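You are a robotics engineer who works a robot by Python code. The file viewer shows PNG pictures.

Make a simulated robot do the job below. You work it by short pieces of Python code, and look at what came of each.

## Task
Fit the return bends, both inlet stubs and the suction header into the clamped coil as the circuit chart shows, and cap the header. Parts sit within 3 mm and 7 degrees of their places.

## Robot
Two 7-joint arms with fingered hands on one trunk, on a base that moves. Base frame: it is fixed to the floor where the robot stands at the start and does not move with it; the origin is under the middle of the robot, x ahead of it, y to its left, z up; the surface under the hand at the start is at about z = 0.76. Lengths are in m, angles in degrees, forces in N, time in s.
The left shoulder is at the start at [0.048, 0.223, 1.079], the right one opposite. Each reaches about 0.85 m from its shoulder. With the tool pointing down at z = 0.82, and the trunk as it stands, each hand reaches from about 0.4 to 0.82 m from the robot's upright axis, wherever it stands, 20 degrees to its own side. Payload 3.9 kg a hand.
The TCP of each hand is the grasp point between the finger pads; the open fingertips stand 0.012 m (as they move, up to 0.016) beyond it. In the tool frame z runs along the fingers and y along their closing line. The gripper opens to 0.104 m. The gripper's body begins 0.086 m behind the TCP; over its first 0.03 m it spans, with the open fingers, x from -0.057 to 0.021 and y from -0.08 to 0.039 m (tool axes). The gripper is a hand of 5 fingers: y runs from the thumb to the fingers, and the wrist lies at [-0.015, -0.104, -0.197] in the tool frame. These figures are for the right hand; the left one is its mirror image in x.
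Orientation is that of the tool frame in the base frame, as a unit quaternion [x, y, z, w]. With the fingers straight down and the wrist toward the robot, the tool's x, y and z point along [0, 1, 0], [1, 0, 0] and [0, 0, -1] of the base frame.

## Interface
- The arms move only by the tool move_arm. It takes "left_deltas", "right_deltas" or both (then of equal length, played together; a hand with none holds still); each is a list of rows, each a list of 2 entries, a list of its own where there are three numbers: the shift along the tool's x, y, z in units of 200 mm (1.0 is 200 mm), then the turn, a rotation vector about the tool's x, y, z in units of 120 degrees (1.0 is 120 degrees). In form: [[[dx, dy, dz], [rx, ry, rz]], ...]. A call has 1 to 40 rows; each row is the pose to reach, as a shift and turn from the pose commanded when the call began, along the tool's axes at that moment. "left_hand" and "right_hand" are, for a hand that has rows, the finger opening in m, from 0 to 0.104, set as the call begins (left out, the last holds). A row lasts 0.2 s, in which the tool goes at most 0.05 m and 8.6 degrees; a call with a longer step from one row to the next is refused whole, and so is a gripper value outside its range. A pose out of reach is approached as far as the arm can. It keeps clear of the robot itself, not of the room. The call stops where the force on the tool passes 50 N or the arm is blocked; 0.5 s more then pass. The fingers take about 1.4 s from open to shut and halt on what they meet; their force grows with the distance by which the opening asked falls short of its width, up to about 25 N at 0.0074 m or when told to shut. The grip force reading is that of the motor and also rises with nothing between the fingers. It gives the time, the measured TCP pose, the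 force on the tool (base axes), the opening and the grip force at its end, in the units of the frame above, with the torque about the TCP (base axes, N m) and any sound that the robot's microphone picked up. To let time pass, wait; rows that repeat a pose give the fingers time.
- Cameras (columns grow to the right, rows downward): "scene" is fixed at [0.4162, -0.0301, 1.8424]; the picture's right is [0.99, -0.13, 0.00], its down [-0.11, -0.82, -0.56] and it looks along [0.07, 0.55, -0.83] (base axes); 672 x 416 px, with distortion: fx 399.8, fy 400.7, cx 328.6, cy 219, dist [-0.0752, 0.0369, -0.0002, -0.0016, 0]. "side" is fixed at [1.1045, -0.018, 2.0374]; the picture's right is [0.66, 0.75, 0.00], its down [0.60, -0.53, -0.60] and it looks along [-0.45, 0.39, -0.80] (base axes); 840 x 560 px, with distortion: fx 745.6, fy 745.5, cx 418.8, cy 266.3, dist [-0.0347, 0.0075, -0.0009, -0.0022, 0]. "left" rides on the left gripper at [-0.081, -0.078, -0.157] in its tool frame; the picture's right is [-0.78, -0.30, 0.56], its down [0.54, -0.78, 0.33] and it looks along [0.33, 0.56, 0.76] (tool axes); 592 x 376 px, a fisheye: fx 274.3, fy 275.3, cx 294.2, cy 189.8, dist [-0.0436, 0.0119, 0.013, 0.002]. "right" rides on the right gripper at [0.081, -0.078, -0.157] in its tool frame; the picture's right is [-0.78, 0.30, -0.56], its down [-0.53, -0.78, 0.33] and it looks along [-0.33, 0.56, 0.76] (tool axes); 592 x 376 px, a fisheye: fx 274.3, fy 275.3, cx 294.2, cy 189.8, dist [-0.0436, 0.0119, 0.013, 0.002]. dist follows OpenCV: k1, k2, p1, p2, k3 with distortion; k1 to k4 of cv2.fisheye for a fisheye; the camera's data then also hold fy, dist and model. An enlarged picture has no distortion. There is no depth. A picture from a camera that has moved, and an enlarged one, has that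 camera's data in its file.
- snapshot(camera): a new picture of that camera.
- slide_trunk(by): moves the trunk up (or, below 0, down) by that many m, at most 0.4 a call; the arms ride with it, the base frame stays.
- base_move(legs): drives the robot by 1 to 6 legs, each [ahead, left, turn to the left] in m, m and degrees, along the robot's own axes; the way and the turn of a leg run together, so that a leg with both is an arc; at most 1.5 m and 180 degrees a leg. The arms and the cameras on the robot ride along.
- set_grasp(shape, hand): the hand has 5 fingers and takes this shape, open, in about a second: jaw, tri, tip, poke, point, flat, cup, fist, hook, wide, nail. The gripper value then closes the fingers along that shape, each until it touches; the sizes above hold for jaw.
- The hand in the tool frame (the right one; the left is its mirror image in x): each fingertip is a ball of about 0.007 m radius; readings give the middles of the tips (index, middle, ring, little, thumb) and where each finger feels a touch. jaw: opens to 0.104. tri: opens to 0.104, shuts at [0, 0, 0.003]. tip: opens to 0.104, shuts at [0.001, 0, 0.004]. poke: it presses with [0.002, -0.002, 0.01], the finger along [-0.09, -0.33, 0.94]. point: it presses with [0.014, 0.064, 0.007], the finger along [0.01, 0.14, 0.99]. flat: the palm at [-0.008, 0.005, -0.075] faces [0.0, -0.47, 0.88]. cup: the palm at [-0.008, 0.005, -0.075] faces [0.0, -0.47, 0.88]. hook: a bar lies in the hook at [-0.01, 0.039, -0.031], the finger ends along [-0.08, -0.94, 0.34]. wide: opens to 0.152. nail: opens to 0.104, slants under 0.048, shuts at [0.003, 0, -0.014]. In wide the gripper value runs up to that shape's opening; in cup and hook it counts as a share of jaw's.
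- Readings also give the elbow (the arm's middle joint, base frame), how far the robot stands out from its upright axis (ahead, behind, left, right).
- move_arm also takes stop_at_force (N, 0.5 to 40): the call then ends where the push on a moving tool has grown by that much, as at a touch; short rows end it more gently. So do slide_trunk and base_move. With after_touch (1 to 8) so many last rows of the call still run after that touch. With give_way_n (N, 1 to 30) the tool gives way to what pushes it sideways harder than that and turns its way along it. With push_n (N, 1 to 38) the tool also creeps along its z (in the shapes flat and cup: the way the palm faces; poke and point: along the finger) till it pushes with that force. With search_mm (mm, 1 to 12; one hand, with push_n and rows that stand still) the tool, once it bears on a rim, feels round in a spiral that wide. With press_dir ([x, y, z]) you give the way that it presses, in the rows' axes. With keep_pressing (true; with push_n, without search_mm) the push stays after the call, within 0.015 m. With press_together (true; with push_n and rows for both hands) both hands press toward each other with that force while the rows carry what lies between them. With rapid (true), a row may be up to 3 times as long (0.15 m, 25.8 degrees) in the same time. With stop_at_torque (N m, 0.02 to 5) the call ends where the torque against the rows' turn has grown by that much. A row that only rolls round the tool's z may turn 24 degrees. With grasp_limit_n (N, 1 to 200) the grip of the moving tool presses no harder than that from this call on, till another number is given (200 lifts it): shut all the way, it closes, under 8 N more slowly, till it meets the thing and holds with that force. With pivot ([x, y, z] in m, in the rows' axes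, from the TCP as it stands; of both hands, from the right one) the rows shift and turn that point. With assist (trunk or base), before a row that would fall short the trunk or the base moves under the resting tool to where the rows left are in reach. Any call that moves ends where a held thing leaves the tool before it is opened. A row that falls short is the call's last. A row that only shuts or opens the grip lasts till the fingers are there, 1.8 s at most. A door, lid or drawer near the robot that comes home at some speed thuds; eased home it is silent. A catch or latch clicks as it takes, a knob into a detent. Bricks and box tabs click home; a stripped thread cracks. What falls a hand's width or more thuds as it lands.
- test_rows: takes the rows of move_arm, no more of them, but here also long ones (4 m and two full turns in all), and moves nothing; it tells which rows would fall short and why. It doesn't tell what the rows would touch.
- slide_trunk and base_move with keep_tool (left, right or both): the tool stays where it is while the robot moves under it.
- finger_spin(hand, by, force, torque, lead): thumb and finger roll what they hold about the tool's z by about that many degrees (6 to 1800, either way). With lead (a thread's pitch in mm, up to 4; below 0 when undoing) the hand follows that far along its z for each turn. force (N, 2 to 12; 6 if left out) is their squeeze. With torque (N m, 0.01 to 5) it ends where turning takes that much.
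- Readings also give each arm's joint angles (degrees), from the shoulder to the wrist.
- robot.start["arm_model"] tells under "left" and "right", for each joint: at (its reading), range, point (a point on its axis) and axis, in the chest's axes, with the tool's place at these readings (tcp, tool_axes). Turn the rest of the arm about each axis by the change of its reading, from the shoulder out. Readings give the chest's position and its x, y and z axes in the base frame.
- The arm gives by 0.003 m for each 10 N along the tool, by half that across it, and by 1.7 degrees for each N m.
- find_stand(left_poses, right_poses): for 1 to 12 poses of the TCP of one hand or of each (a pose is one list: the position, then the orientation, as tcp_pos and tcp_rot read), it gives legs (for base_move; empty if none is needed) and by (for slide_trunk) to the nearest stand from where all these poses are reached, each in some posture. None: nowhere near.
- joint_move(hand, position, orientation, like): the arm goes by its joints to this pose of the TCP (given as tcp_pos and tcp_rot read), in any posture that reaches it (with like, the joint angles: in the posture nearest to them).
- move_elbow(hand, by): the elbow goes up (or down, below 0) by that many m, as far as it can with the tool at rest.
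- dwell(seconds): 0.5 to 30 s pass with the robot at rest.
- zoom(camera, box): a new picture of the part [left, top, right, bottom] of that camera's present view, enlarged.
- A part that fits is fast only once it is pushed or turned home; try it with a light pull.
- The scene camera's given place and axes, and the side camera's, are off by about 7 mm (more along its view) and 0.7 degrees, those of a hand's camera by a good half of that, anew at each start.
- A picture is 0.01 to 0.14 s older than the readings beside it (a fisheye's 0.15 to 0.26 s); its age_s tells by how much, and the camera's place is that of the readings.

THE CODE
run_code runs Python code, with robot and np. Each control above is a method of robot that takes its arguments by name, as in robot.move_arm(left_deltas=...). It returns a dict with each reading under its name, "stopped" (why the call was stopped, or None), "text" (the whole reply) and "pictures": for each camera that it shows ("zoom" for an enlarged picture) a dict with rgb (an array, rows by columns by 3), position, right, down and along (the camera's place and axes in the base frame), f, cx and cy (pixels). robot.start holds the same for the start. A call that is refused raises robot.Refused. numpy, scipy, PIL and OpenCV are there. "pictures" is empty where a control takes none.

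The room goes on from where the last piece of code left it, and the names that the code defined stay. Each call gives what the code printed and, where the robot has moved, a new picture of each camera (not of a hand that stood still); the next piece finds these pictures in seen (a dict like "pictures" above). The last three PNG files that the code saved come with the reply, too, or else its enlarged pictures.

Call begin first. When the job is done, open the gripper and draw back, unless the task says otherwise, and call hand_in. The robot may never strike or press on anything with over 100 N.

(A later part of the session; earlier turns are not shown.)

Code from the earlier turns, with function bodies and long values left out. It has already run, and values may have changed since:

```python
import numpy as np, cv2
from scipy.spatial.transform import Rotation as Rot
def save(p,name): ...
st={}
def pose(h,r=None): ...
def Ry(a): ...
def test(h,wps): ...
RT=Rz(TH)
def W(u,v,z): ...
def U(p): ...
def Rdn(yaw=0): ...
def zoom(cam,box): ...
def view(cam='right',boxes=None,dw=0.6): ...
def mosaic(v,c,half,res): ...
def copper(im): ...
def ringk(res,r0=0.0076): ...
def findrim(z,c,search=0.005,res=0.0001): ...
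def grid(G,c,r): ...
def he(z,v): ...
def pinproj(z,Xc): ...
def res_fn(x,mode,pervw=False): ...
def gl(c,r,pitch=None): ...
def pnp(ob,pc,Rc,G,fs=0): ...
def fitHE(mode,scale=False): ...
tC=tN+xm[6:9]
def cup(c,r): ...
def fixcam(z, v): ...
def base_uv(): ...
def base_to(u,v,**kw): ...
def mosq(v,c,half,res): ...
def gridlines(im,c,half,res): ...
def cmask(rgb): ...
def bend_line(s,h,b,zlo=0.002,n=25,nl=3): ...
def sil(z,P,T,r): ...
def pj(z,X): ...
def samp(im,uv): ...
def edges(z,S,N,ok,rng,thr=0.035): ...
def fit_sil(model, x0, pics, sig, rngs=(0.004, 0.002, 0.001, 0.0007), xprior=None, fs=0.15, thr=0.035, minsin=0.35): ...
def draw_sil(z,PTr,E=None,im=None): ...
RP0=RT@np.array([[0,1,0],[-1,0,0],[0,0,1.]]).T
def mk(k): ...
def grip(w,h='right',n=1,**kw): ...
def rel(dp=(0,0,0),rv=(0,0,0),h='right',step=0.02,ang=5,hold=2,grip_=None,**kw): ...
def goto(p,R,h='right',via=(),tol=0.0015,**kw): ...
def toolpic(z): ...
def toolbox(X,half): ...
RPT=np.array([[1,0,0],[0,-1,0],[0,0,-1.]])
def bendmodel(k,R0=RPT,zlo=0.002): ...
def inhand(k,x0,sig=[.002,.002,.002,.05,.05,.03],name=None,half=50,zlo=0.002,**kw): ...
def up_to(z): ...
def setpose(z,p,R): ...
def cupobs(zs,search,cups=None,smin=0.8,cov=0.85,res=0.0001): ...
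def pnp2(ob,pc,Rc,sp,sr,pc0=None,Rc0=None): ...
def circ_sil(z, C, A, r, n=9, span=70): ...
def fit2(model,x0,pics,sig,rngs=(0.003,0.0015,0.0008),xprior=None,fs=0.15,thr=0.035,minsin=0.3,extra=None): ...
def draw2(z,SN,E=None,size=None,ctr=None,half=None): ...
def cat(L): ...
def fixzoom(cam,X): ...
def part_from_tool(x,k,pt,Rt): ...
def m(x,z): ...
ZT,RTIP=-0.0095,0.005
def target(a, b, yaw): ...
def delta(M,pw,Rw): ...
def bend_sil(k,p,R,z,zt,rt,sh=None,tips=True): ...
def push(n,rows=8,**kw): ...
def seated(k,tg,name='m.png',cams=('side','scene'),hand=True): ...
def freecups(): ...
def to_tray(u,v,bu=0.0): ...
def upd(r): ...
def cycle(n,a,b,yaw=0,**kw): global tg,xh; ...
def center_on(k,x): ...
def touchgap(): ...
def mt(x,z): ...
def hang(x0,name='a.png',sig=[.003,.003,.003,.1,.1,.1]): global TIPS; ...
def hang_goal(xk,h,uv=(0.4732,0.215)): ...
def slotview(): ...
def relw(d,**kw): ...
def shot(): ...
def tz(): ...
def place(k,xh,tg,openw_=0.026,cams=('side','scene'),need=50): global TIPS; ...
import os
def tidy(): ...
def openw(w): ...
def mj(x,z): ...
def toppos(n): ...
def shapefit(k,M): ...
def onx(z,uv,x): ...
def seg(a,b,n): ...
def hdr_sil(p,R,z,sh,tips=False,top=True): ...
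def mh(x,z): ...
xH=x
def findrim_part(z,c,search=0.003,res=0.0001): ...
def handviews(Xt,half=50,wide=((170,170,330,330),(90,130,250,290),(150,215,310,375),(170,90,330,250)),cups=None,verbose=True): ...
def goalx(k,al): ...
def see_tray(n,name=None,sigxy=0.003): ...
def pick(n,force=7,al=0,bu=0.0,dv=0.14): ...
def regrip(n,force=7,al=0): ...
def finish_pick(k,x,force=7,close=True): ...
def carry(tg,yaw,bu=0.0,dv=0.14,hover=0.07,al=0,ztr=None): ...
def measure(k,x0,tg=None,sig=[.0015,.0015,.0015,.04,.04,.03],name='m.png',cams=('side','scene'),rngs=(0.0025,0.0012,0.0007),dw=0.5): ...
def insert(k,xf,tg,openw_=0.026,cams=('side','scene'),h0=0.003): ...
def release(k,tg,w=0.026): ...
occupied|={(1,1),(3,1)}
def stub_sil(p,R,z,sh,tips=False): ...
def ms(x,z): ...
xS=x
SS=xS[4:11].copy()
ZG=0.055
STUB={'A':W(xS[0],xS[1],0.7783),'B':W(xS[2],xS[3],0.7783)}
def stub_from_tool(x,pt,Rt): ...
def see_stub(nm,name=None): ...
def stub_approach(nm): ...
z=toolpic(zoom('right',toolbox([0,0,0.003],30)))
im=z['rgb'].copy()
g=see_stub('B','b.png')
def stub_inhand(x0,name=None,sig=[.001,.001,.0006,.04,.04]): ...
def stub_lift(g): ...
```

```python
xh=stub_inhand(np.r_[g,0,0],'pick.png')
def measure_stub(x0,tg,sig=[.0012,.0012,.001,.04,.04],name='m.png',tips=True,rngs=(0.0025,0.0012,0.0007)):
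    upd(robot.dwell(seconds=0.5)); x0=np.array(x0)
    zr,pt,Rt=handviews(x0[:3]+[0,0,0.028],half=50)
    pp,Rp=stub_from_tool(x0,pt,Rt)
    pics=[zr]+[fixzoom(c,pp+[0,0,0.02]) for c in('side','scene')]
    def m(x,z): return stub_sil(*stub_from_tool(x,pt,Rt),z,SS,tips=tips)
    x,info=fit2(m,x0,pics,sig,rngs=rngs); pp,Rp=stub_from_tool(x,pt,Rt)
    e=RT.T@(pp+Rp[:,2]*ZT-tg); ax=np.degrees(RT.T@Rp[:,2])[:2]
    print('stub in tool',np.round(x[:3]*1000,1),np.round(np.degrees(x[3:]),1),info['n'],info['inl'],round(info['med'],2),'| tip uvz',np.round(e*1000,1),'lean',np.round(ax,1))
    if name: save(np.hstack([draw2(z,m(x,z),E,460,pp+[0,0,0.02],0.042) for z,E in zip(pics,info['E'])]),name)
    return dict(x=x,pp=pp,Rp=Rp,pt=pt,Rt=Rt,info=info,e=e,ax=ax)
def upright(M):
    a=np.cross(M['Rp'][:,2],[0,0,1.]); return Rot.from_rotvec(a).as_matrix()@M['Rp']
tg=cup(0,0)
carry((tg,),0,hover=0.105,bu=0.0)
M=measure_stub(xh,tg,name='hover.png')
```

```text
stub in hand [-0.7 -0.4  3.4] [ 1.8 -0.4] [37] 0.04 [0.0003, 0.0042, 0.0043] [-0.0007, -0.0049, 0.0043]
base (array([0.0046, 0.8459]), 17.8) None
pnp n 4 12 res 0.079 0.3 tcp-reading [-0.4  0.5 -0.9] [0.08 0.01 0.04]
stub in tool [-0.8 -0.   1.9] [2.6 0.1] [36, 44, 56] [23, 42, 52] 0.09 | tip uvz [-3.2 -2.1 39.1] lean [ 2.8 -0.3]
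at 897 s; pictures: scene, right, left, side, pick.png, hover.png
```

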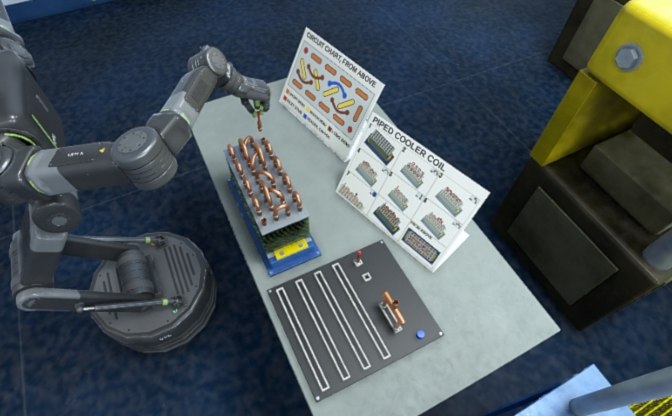

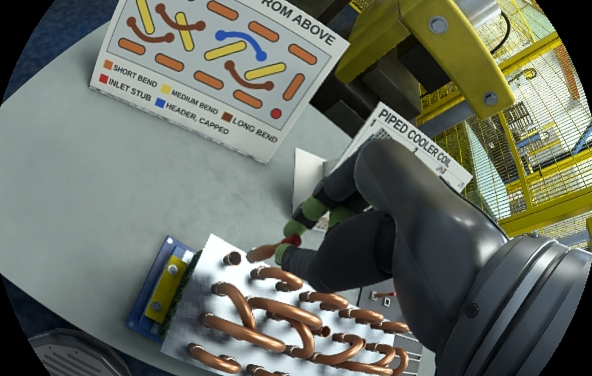

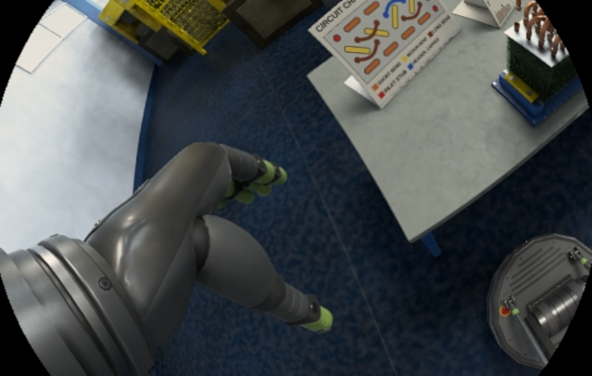

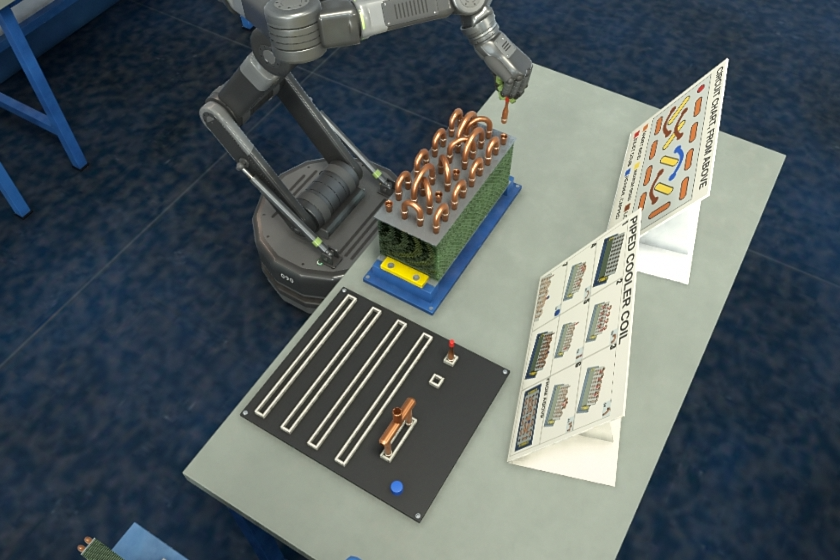

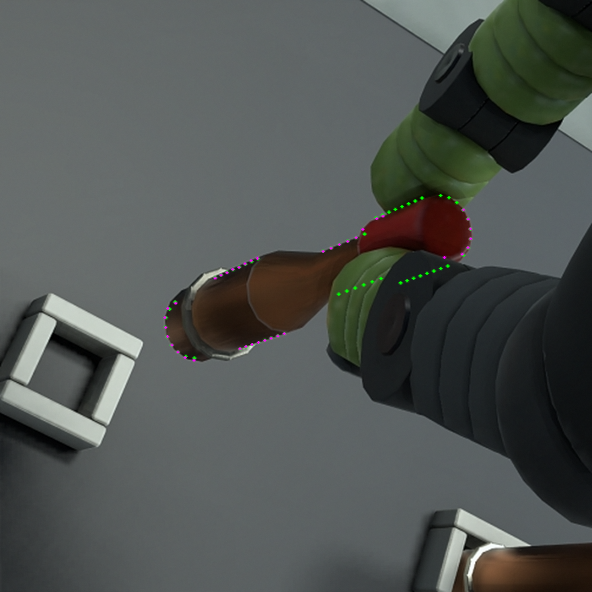

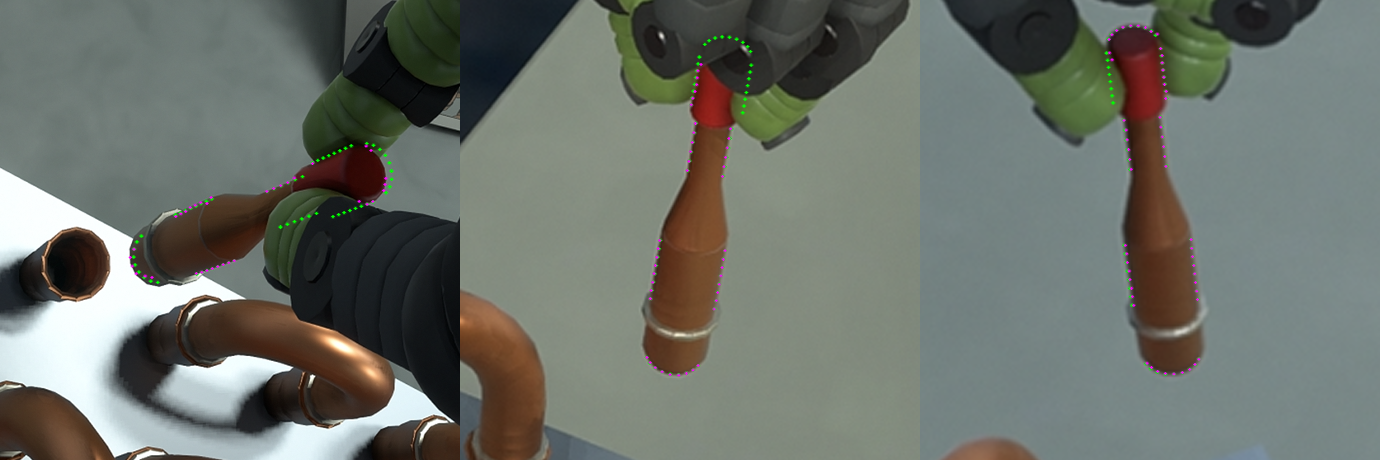

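```python
def place_stub(M,tg):
    dp,rv=delta(M,tg+[0,0,-ZT+0.008],upright(M)); r=rel(dp,rv,step=0.006,ang=1,stop_at_force=3); assert not r['stopped']
    xf=M['x'].copy()
    for i in range(8):
        M=measure_stub(xf,tg,sig=[.0005,.0005,.0004,.02,.02],name='al.png',tips=False)
        if np.hypot(*M['e'][:2])<0.0009 and np.abs(M['ax']).max()<1.5 and M['e'][2]<0.006: break
        dp,rv=delta(M,tg+[0,0,-ZT+0.003],upright(M) if np.abs(M['ax']).max()>1 else M['Rp']); rel(dp*0.8,rv*0.8,step=0.002,ang=1)
    else: raise RuntimeError('no alignment')
    relw([0,0,-(M['e'][2]+0.0095+0.003)],step=0.002,stop_at_force=2,hold=0)
    M=measure_stub(M['x'],tg,name='in.png',tips=False); print(st['right_mean force'],st['right_touch'])
    return M
M=place_stub(M,tg)
```

```text
pnp n 0 9 res 0.07 0.18 tcp-reading [-0.4  0.2 -0.7] [-0.05 -0.01  0.08]
stub in tool [-0.9  0.1  1.6] [2.7 0. ] [25, 35, 47] [19, 35, 39] 0.1 | tip uvz [ 2.  -2.   8.4] lean [0.2 0.2]
pnp n 3 12 res 0.062 0.23 tcp-reading [-0.6  0.3 -0.3] [-0.    0.06 -0.  ]
stub in tool [-0.6 -0.1  2. ] [ 2.7 -0. ] [30, 35, 47] [19, 35, 38] 0.11 | tip uvz [-0.5 -0.2  4.2] lean [0.2 0.2]
STOP stopped in row 9 (right hand): the force on the tool changed by as much as was asked; the commanded pose now lies on the row's line, as far along as the tool got
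pnp n 3 4 res 0.068 0.14 tcp-reading [-0.1 -0.8 -0.7] [-0.    0.04 -0.12]
stub in tool [-0.6 -0.   1.8] [ 2.7 -0.7] [33, 35, 47] [19, 34, 37] 0.1 | tip uvz [ 0.2 -0.3 -9.6] lean [0.2 0.8]
[0.31, -0.26, 1.25] [[-0.0003, 0.0048, 0.0043], None, None, None, [-0.0001, -0.0052, 0.0028]]
at 904 s; pictures: scene, right, side, al.png, in.png
```

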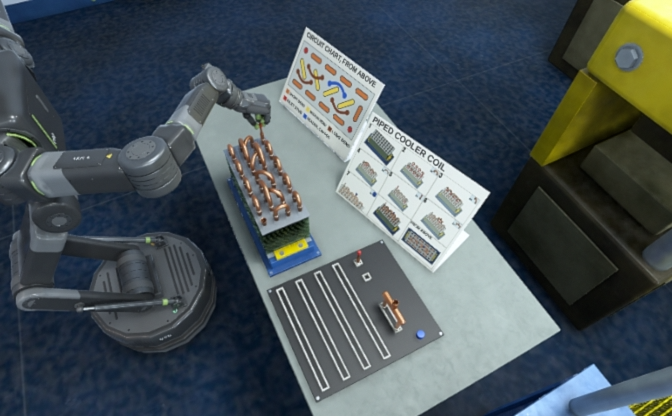

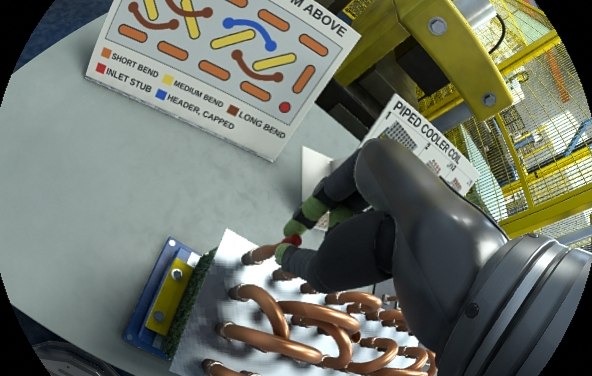

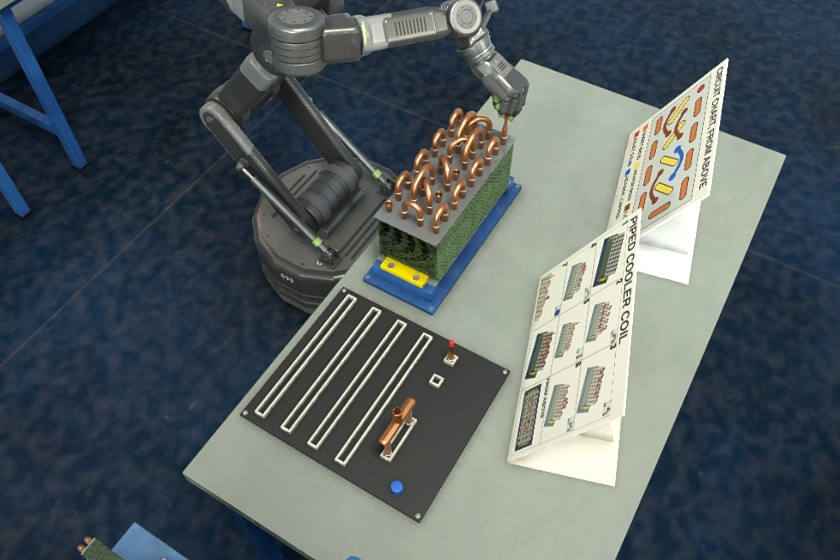

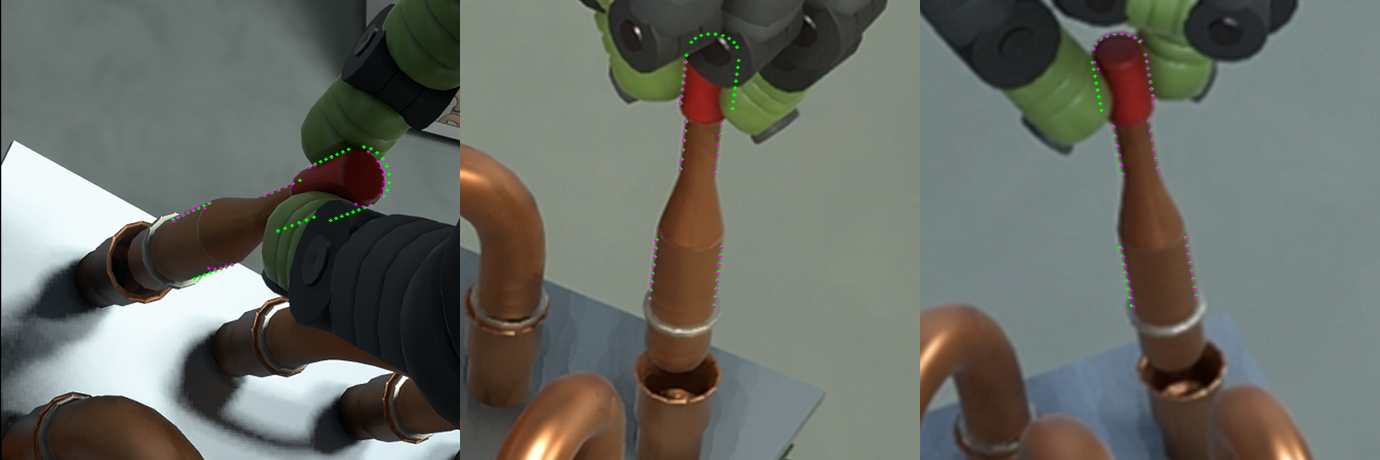

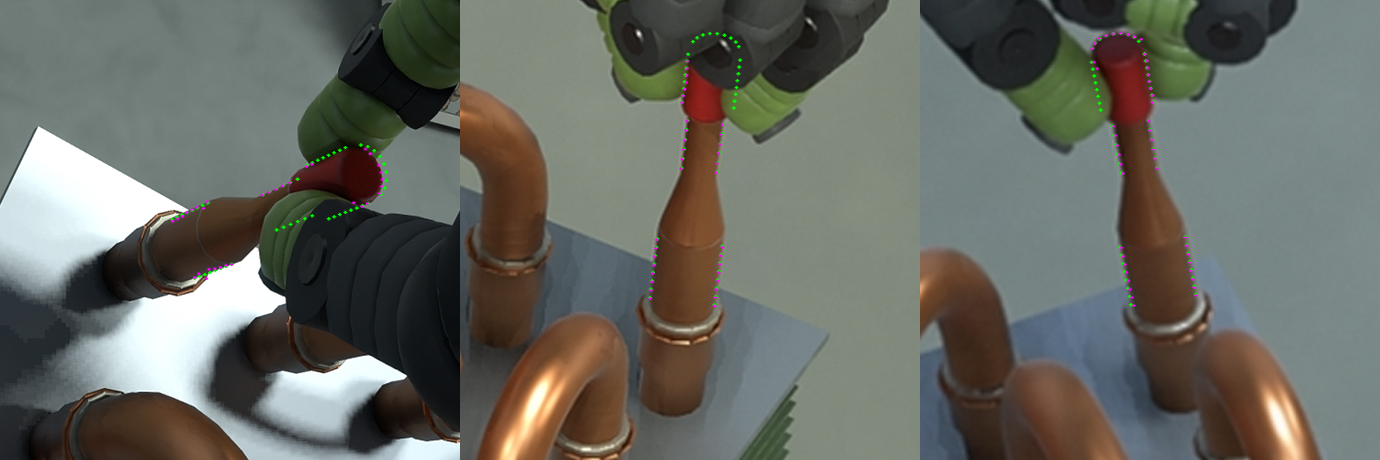

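```python
def seated_stub(tg,name='seat.png'):
    pics=[fixzoom(c,tg+[0,0,0.025]) for c in('side','scene')]
    def m(y,z): return stub_sil(tg+RT@y[:3],RT@Rot.from_rotvec([y[3],y[4],0]).as_matrix(),z,SS)
    y,info=fit2(m,np.zeros(5),pics,[.001,.001,.003,.08,.08],rngs=(0.004,0.002,0.001,0.0007))
    print('stub seated: off',np.round(y[:3]*1000,1),'tilt',np.round(np.degrees(y[3:]),1),info['n'],info['inl'])
    if name: save(np.hstack([draw2(z,m(y,z),E,460,tg+[0,0,0.022],0.042) for z,E in zip(pics,info['E'])]),name)
    return y
def release_stub(tg):
    grip(0.015); upd(robot.dwell(seconds=0.5)); openw(0.026); relw([0,0,0.04],step=0.01); upd(robot.dwell(seconds=1))
    return seated_stub(tg)
release_stub(tg); occupied.add((0,0))
```

```text
stub seated: off [ 0.1 -0.1  0.5] tilt [0.4 0.2] [53, 53] [53, 51]
at 912 s; pictures: scene, right, side, seat.png
```

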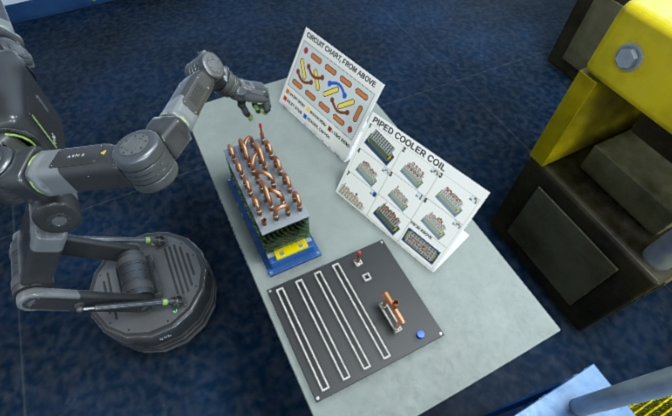

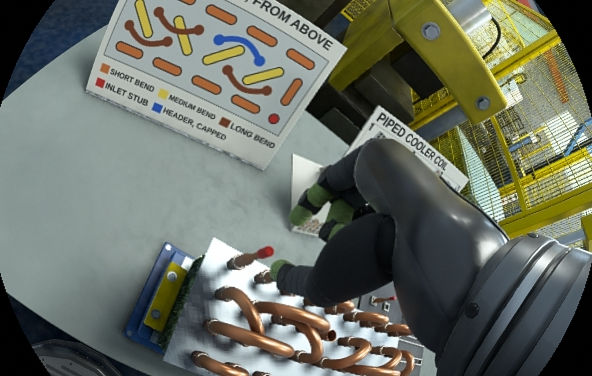

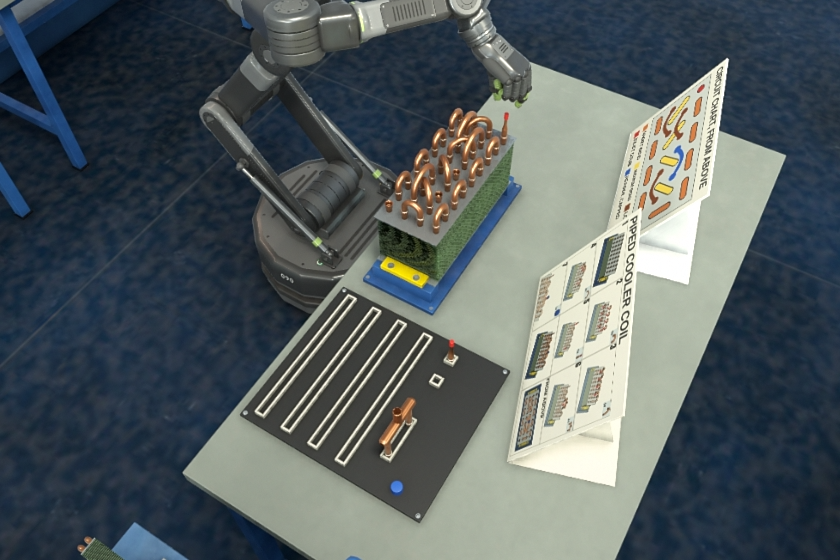

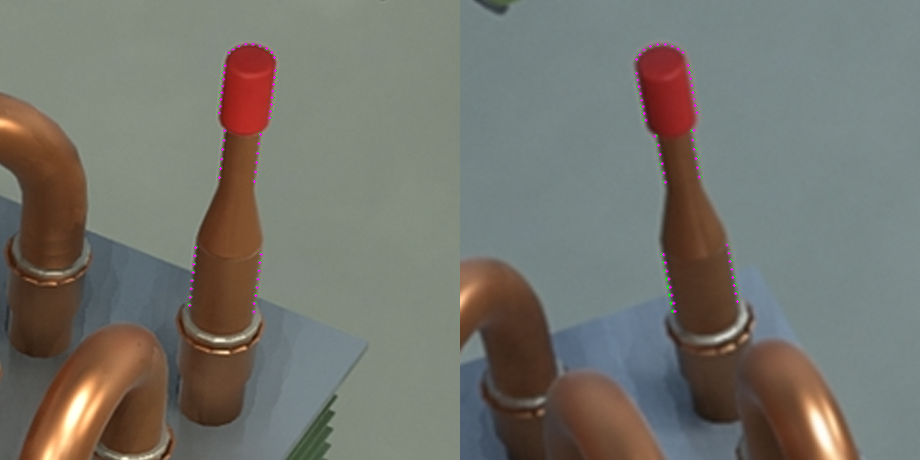

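```python
def stub_approach(nm,yaw=0):
    G=STUB[nm]+[0,0,ZG+0.0033]
    s=test('right',[(G+[0,0,0.2],Rdn(yaw)),(G,Rdn(yaw))]); assert s.startswith('every'),s
    goto(G+[0,0,0.025],Rdn(yaw),via=[(G+[0,0,0.2],Rdn(yaw))],tol=0.002)
    assert st['right_gripper_width']>0.022
    g=see_stub(nm); goal=np.array([0.0002,-0.0003,0.0033])
    r=rel(g-goal,stop_at_force=2.5); assert not r['stopped']
    for i in range(8):
        g=see_stub(nm); d=g-goal
        if abs(d[0])<0.0005 and abs(d[1])<0.0009 and abs(d[2])<0.001: break
        rel(d*0.85)
    else: raise RuntimeError('not centred')
    return g
def stub_lift(g):
    relw([0,0,0.004],step=0.002); upd(robot.dwell(seconds=2.0)); print(st['right_touch'])
    assert st['right_touch'][0] is not None and st['right_touch'][4] is not None and abs(st['right_touch'][0][0])<0.002
    relw([0,0,0.012],step=0.003); relw([0,0,0.04],step=0.01); upd(robot.dwell(seconds=0.5))
    return stub_inhand(np.r_[g,0,0],'pick.png')
to_tray(0.72,0.27,bu=0.05); openw(0.026)
g=stub_approach('A',12)
grip(0.014,grasp_limit_n=5); upd(robot.dwell(seconds=0.5)); grip(0.0,grasp_limit_n=5); upd(robot.dwell(seconds=0.8)); print(st['right_fingertips'],st['right_touch'],st['right_grip_force'])
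g=see_stub('A'); assert abs(g[0])<0.0015
xh=stub_lift(g)
```

```text
base (array([0.0434, 0.4088]), 17.1) None
stub shift [-1.1 -0.7  0. ] [ 0.2 -0. ] grip pt in tool [-0.8 -0.3 28.4] [49] 0.08
stub shift [-1.2 -0.1  0. ] [0.1 0. ] grip pt in tool [0.9 0.7 3.7] [48] 0.08
stub shift [-0.9 -0.1  0. ] [0.2 0.1] grip pt in tool [0.1 0.  4.1] [48] 0.08
[[0.0002, 0.0101, 0.0051], [-0.008, -0.0032, -0.0567], [-0.0254, -0.006, -0.0634], [-0.0355, -0.0066, -0.069], [0.0005, -0.009, 0.0029]] [[0.0013, 0.0053, 0.0043], None, None, None, [0.0002, -0.0036, 0.0023]] 4.8
stub shift [-1.7 -0.3  0.1] [0.8 1. ] grip pt in tool [-0.   0.8  4. ] [30] 0.13
[[0.0005, 0.0046, 0.0029], None, None, None, [0.0007, -0.0036, 0.0034]]
stub in hand [0.  0.9 3.8] [ 0.7 -2.7] [31] 0.12 [0.0016, 0.0047, 0.0038] [0.0002, -0.0043, 0.0024]
at 935 s; pictures: scene, right, left, side, pick.png
```

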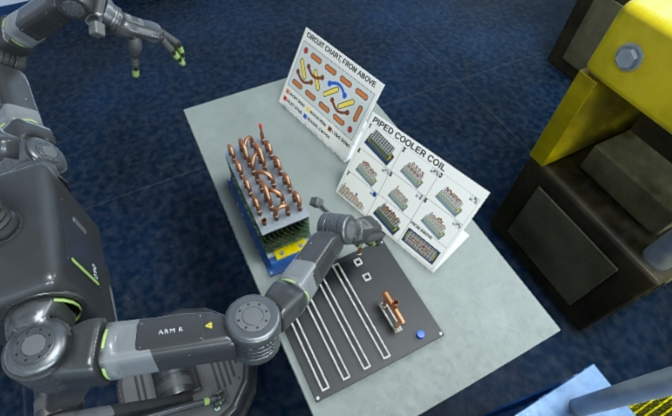

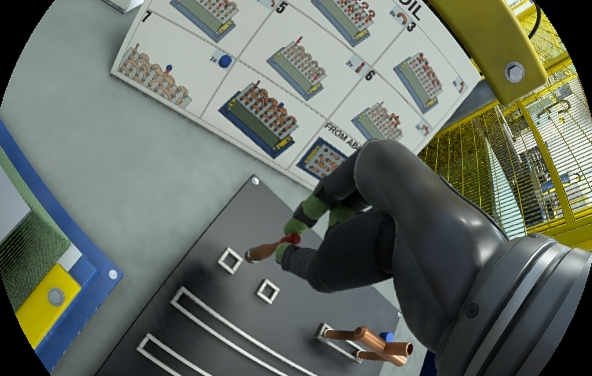

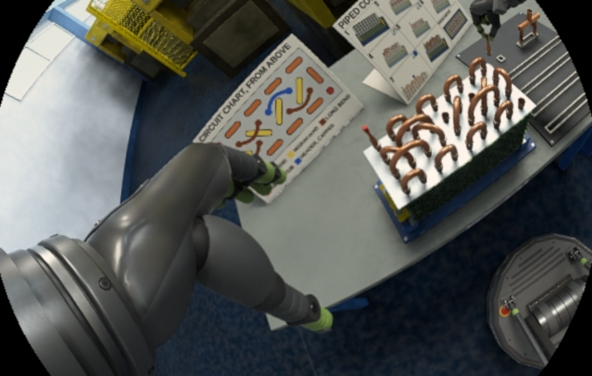

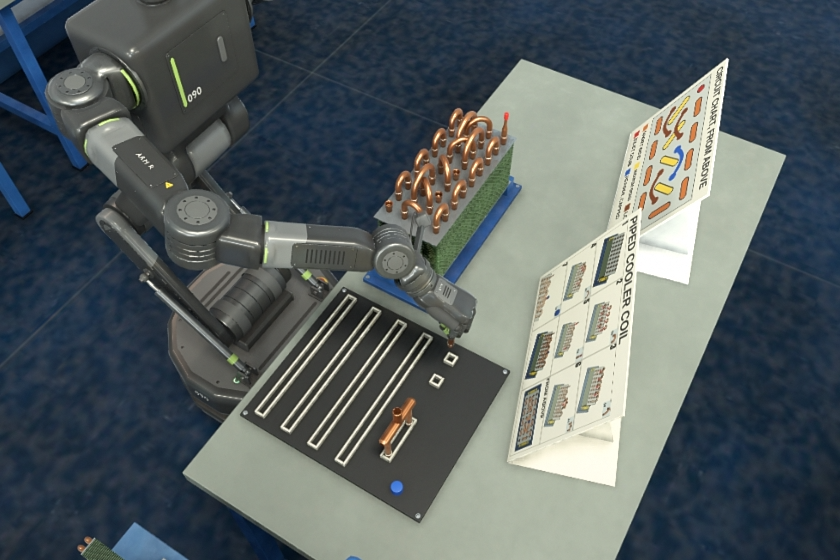

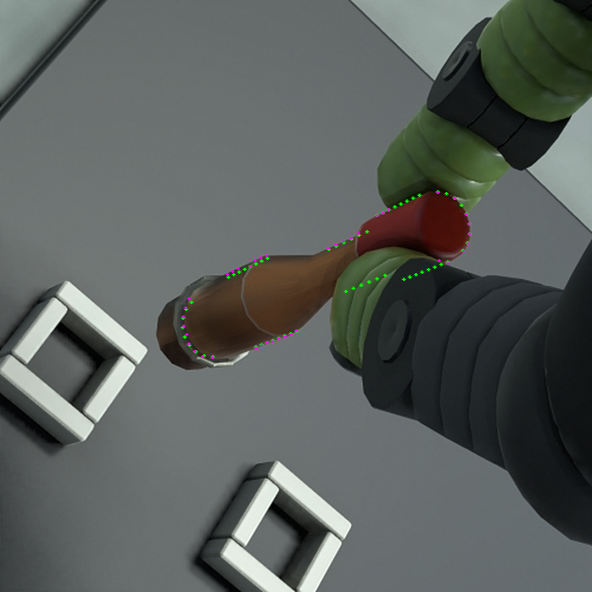

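```python
xh=stub_inhand(np.r_[g,np.radians([3,0])])
relw([0,0,0.15],step=0.02)
tg=cup(8,3)
carry((tg,),0,hover=0.105,bu=-0.02)
M=measure_stub(xh,tg,name='hover.png',sig=[.0012,.0012,.001,.05,.05],rngs=(0.004,0.002,0.001,0.0007))
```

```text
stub in hand [0.1 0.8 4. ] [3.7 0.2] [34] 0.08 [0.0016, 0.0047, 0.0038] [0.0002, -0.0043, 0.0024]
base (array([-0.0177,  0.5754]), 18.1) None
pnp n 7 34 res 0.073 0.64 tcp-reading [ 0.5 -0.9 -1.1] [0.11 0.02 0.01]
stub in tool [ 1.3 -0.1  1.8] [ 2.9 -0.1] [39, 36, 22] [33, 35, 18] 0.12 | tip uvz [-2.4 -1.9 36.9] lean [ 2.7 -0.1]
at 944 s; pictures: scene, right, left, side, hover.png
```

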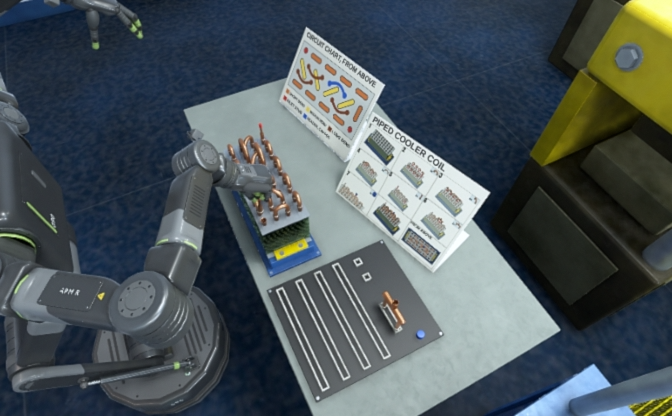

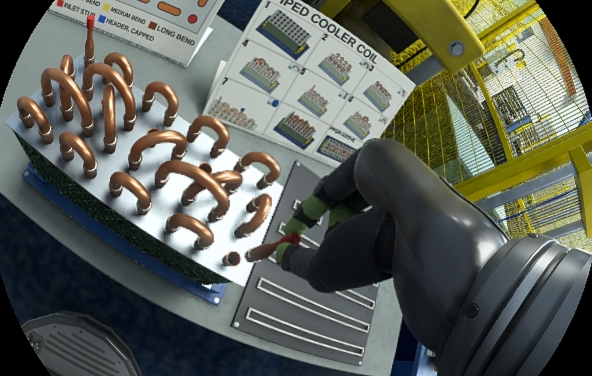

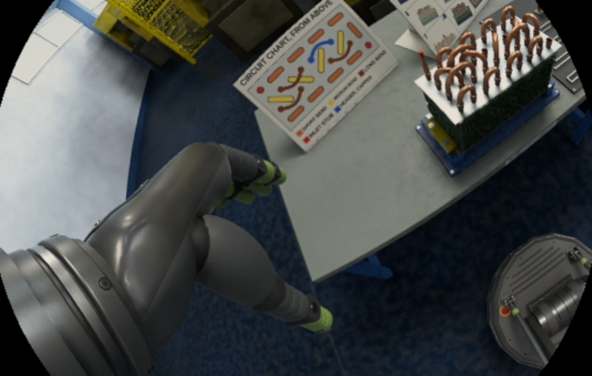

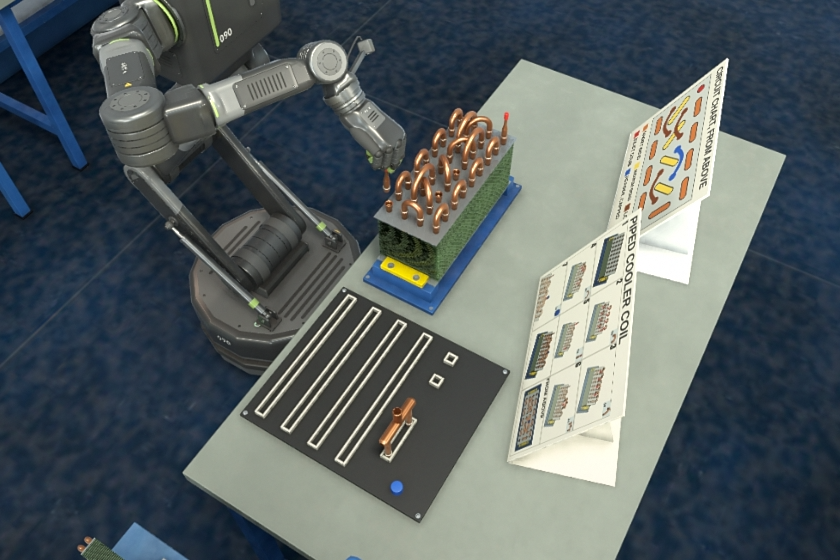

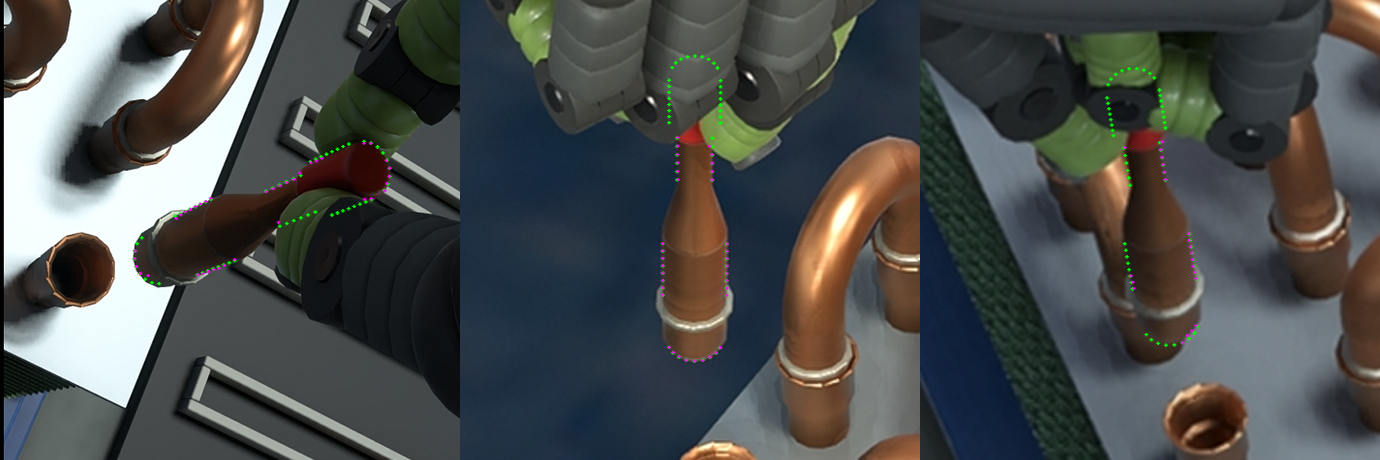

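```python
M=place_stub(M,tg)
assert M['e'][2]<-0.008 and np.abs(M['ax']).max()<3
release_stub(tg); occupied.add((8,3)); os.remove('al.png')
```

```text
pnp n 4 31 res 0.058 0.44 tcp-reading [ 0.7  0.3 -1.7] [ 0.02  0.05 -0.06]
stub in tool [ 1.2 -0.1  1.9] [2.9 0.2] [31, 27, 17] [22, 25, 16] 0.11 | tip uvz [0.5 1.7 7.5] lean [ 0.2 -0.4]
pnp n 3 27 res 0.051 0.21 tcp-reading [ 1.4 -0.  -1.4] [0.   0.08 0.03]
stub in tool [ 1.1 -0.1  2. ] [2.7 0.3] [28, 27, 17] [21, 26, 16] 0.1 | tip uvz [-1.   1.4  4.6] lean [ 0.1 -0.5]
pnp n 3 26 res 0.074 0.2 tcp-reading [ 1.4  0.  -1.1] [-0.03  0.05 -0.04]
stub in tool [ 1.2 -0.1  2. ] [2.8 0.1] [30, 27, 17] [21, 25, 17] 0.1 | tip uvz [0.4 0.8 3.4] lean [ 0.2 -0.4]
STOP stopped in row 8 (right hand): the force on the tool changed by as much as was asked; the commanded pose now lies on the row's line, as far along as the tool got
pnp n 0 26 res 0.052 0.18 tcp-reading [ 0.8 -1.1 -1.7] [ 0.01  0.04 -0.07]
stub in tool [ 1.1 -0.1  2.2] [3.3 0.2] [33, 25, 22] [21, 24, 21] 0.12 | tip uvz [ -0.3   0.1 -10.2] lean [ 0.7 -0.4]
[-0.44, -0.05, 0.41] [[0.0005, 0.0058, 0.004], None, None, None, [0.0002, -0.0044, 0.0036]]
stub seated: off [0.2 0.1 0.1] tilt [0.1 0.2] [52, 37] [51, 31]
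at 958 s; pictures: scene, right, side, in.png, seat.png
```

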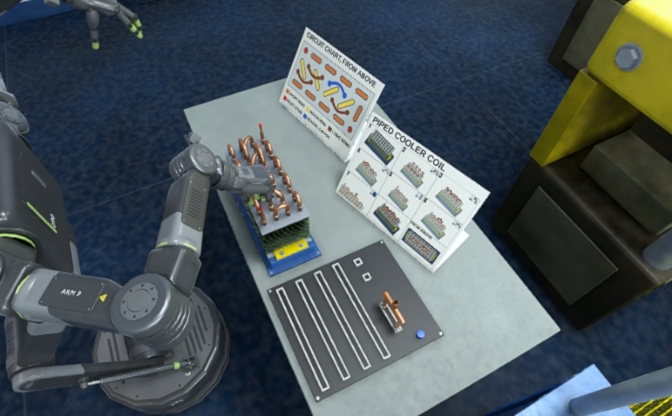

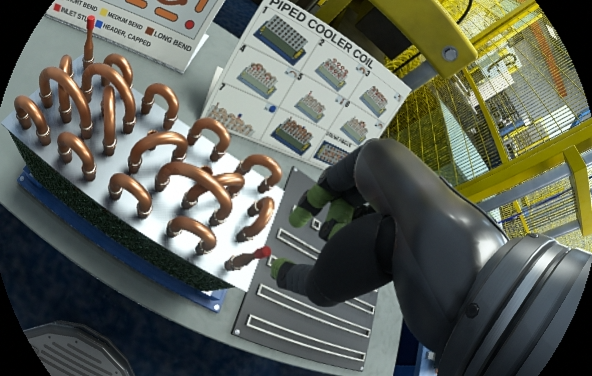

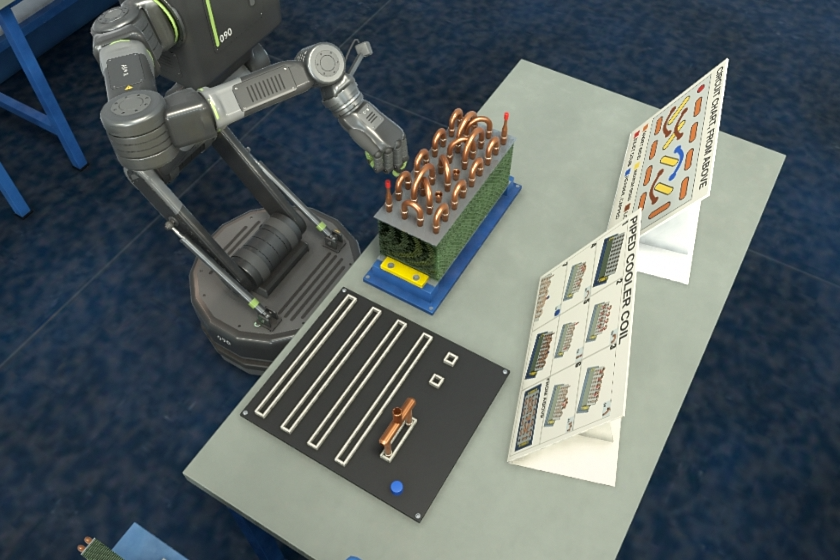

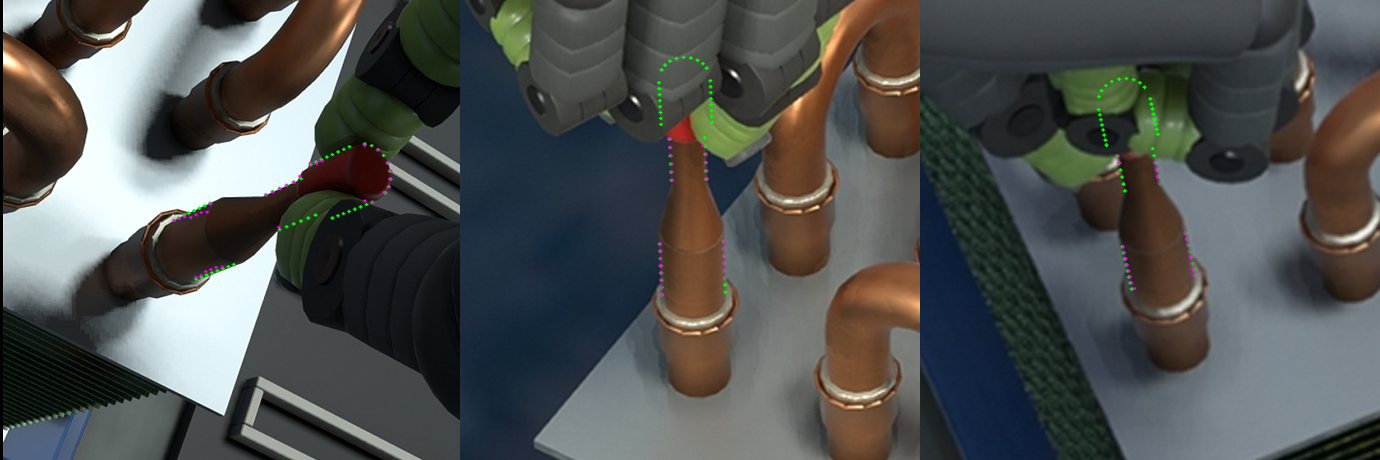

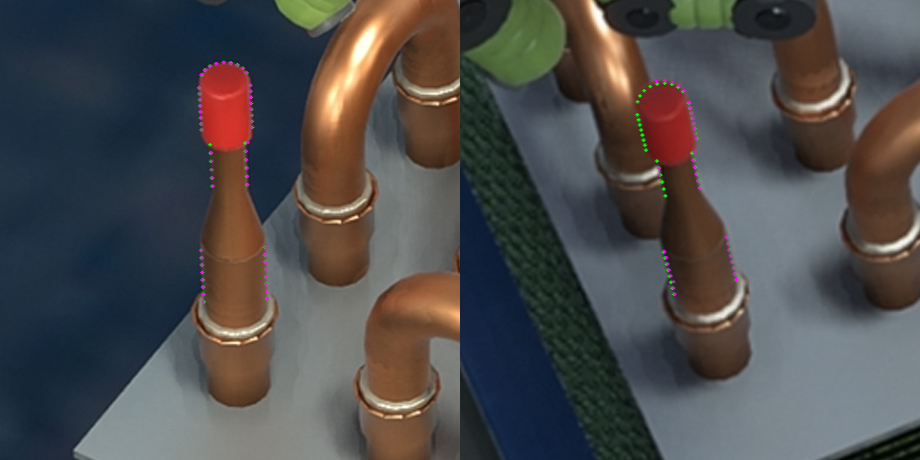

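```python
HS=np.r_[xH[2:7],0.044]; HP=W(xH[0],xH[1],0.7783); ZH=0.091
ZTRAVEL=1.18
to_tray(0.72,0.109,bu=0.07)
upd(robot.set_grasp(shape='tri',hand='right')); openw(0.036); print(st['right_fingertips'])
def see_hdr(name=None):
    upd(robot.dwell(seconds=0.5)); p,R=pose('right')
    z0=zoom('right',toolbox(R.T@(HP+[0,0,0.055]-p),75)); zq=fixcam(z0,dict(p=p,R=R)); p,R=zq['tp'],zq['tR']
    def m(y,z): return hdr_sil(HP+RP0@y[:3],RP0@Rot.from_rotvec(y[3:6]).as_matrix(),z,HS)
    y,info=fit2(m,np.zeros(6),[zq],[.002,.002,.0003,.01,.003,.01],rngs=(0.0025,0.0015,0.0008))
    Rw=RP0@Rot.from_rotvec(y[3:6]).as_matrix(); g=R.T@(HP+RP0@y[:3]+Rw[:,2]*ZH-p); rv=Rot.from_matrix(R.T@Rw@RPT.T).as_rotvec()
    print('hdr shift',np.round(y[:3]*1000,1),np.round(np.degrees(y[3:]),1),'grip pt in tool',np.round(g*1000,1),np.round(np.degrees(rv),1),info['inl'],round(info['med'],2))
    if name: save(cv2.resize(draw2(zq,m(y,zq),info['E'][0]),None,fx=1.3,fy=1.3),name)
    assert info['inl'][0]>25
    return np.r_[g,rv]
G=HP+[0,0,ZH+0.0035]
s=test('right',[(G+[0,0,0.15],Rdn(0)),(G,Rdn(0))]); print(s[:200]); assert s.startswith('every')
goto(G+[0,0,0.04],Rdn(0),via=[(G+[0,0,0.15],Rdn(0))],tol=0.002)
x=see_hdr('a.png')
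vcap=view(boxes=[[240,120,400,280]],dw=0)
```

```text
base (array([0.0684, 0.2565]), 18.0) None
[[0.0083, 0.0252, 0.0044], [-0.0097, 0.0248, 0.0045], [-0.0249, -0.0069, -0.0553], [-0.0353, -0.0083, -0.0622], [-0.0004, -0.0263, 0.003]]
every row is in reach
right fingertips at the last pose, as now bent (base frame): [[0.67, 0.34, 0.868], [0.675, 0.324, 0.868], [0.65, 0.298, 0.926], [0.652, 0.288, 0.933], [0.624, 0.316, 0.869]]
hdr shift [-1.1 -0.3  0. ] [-0.  0. -0.] grip pt in tool [ 1.9 -0.6 44.8] [ 0.1  0.1 -0.1] [54] 0.05
at 969 s; pictures: scene, right, left, side, a.png
```

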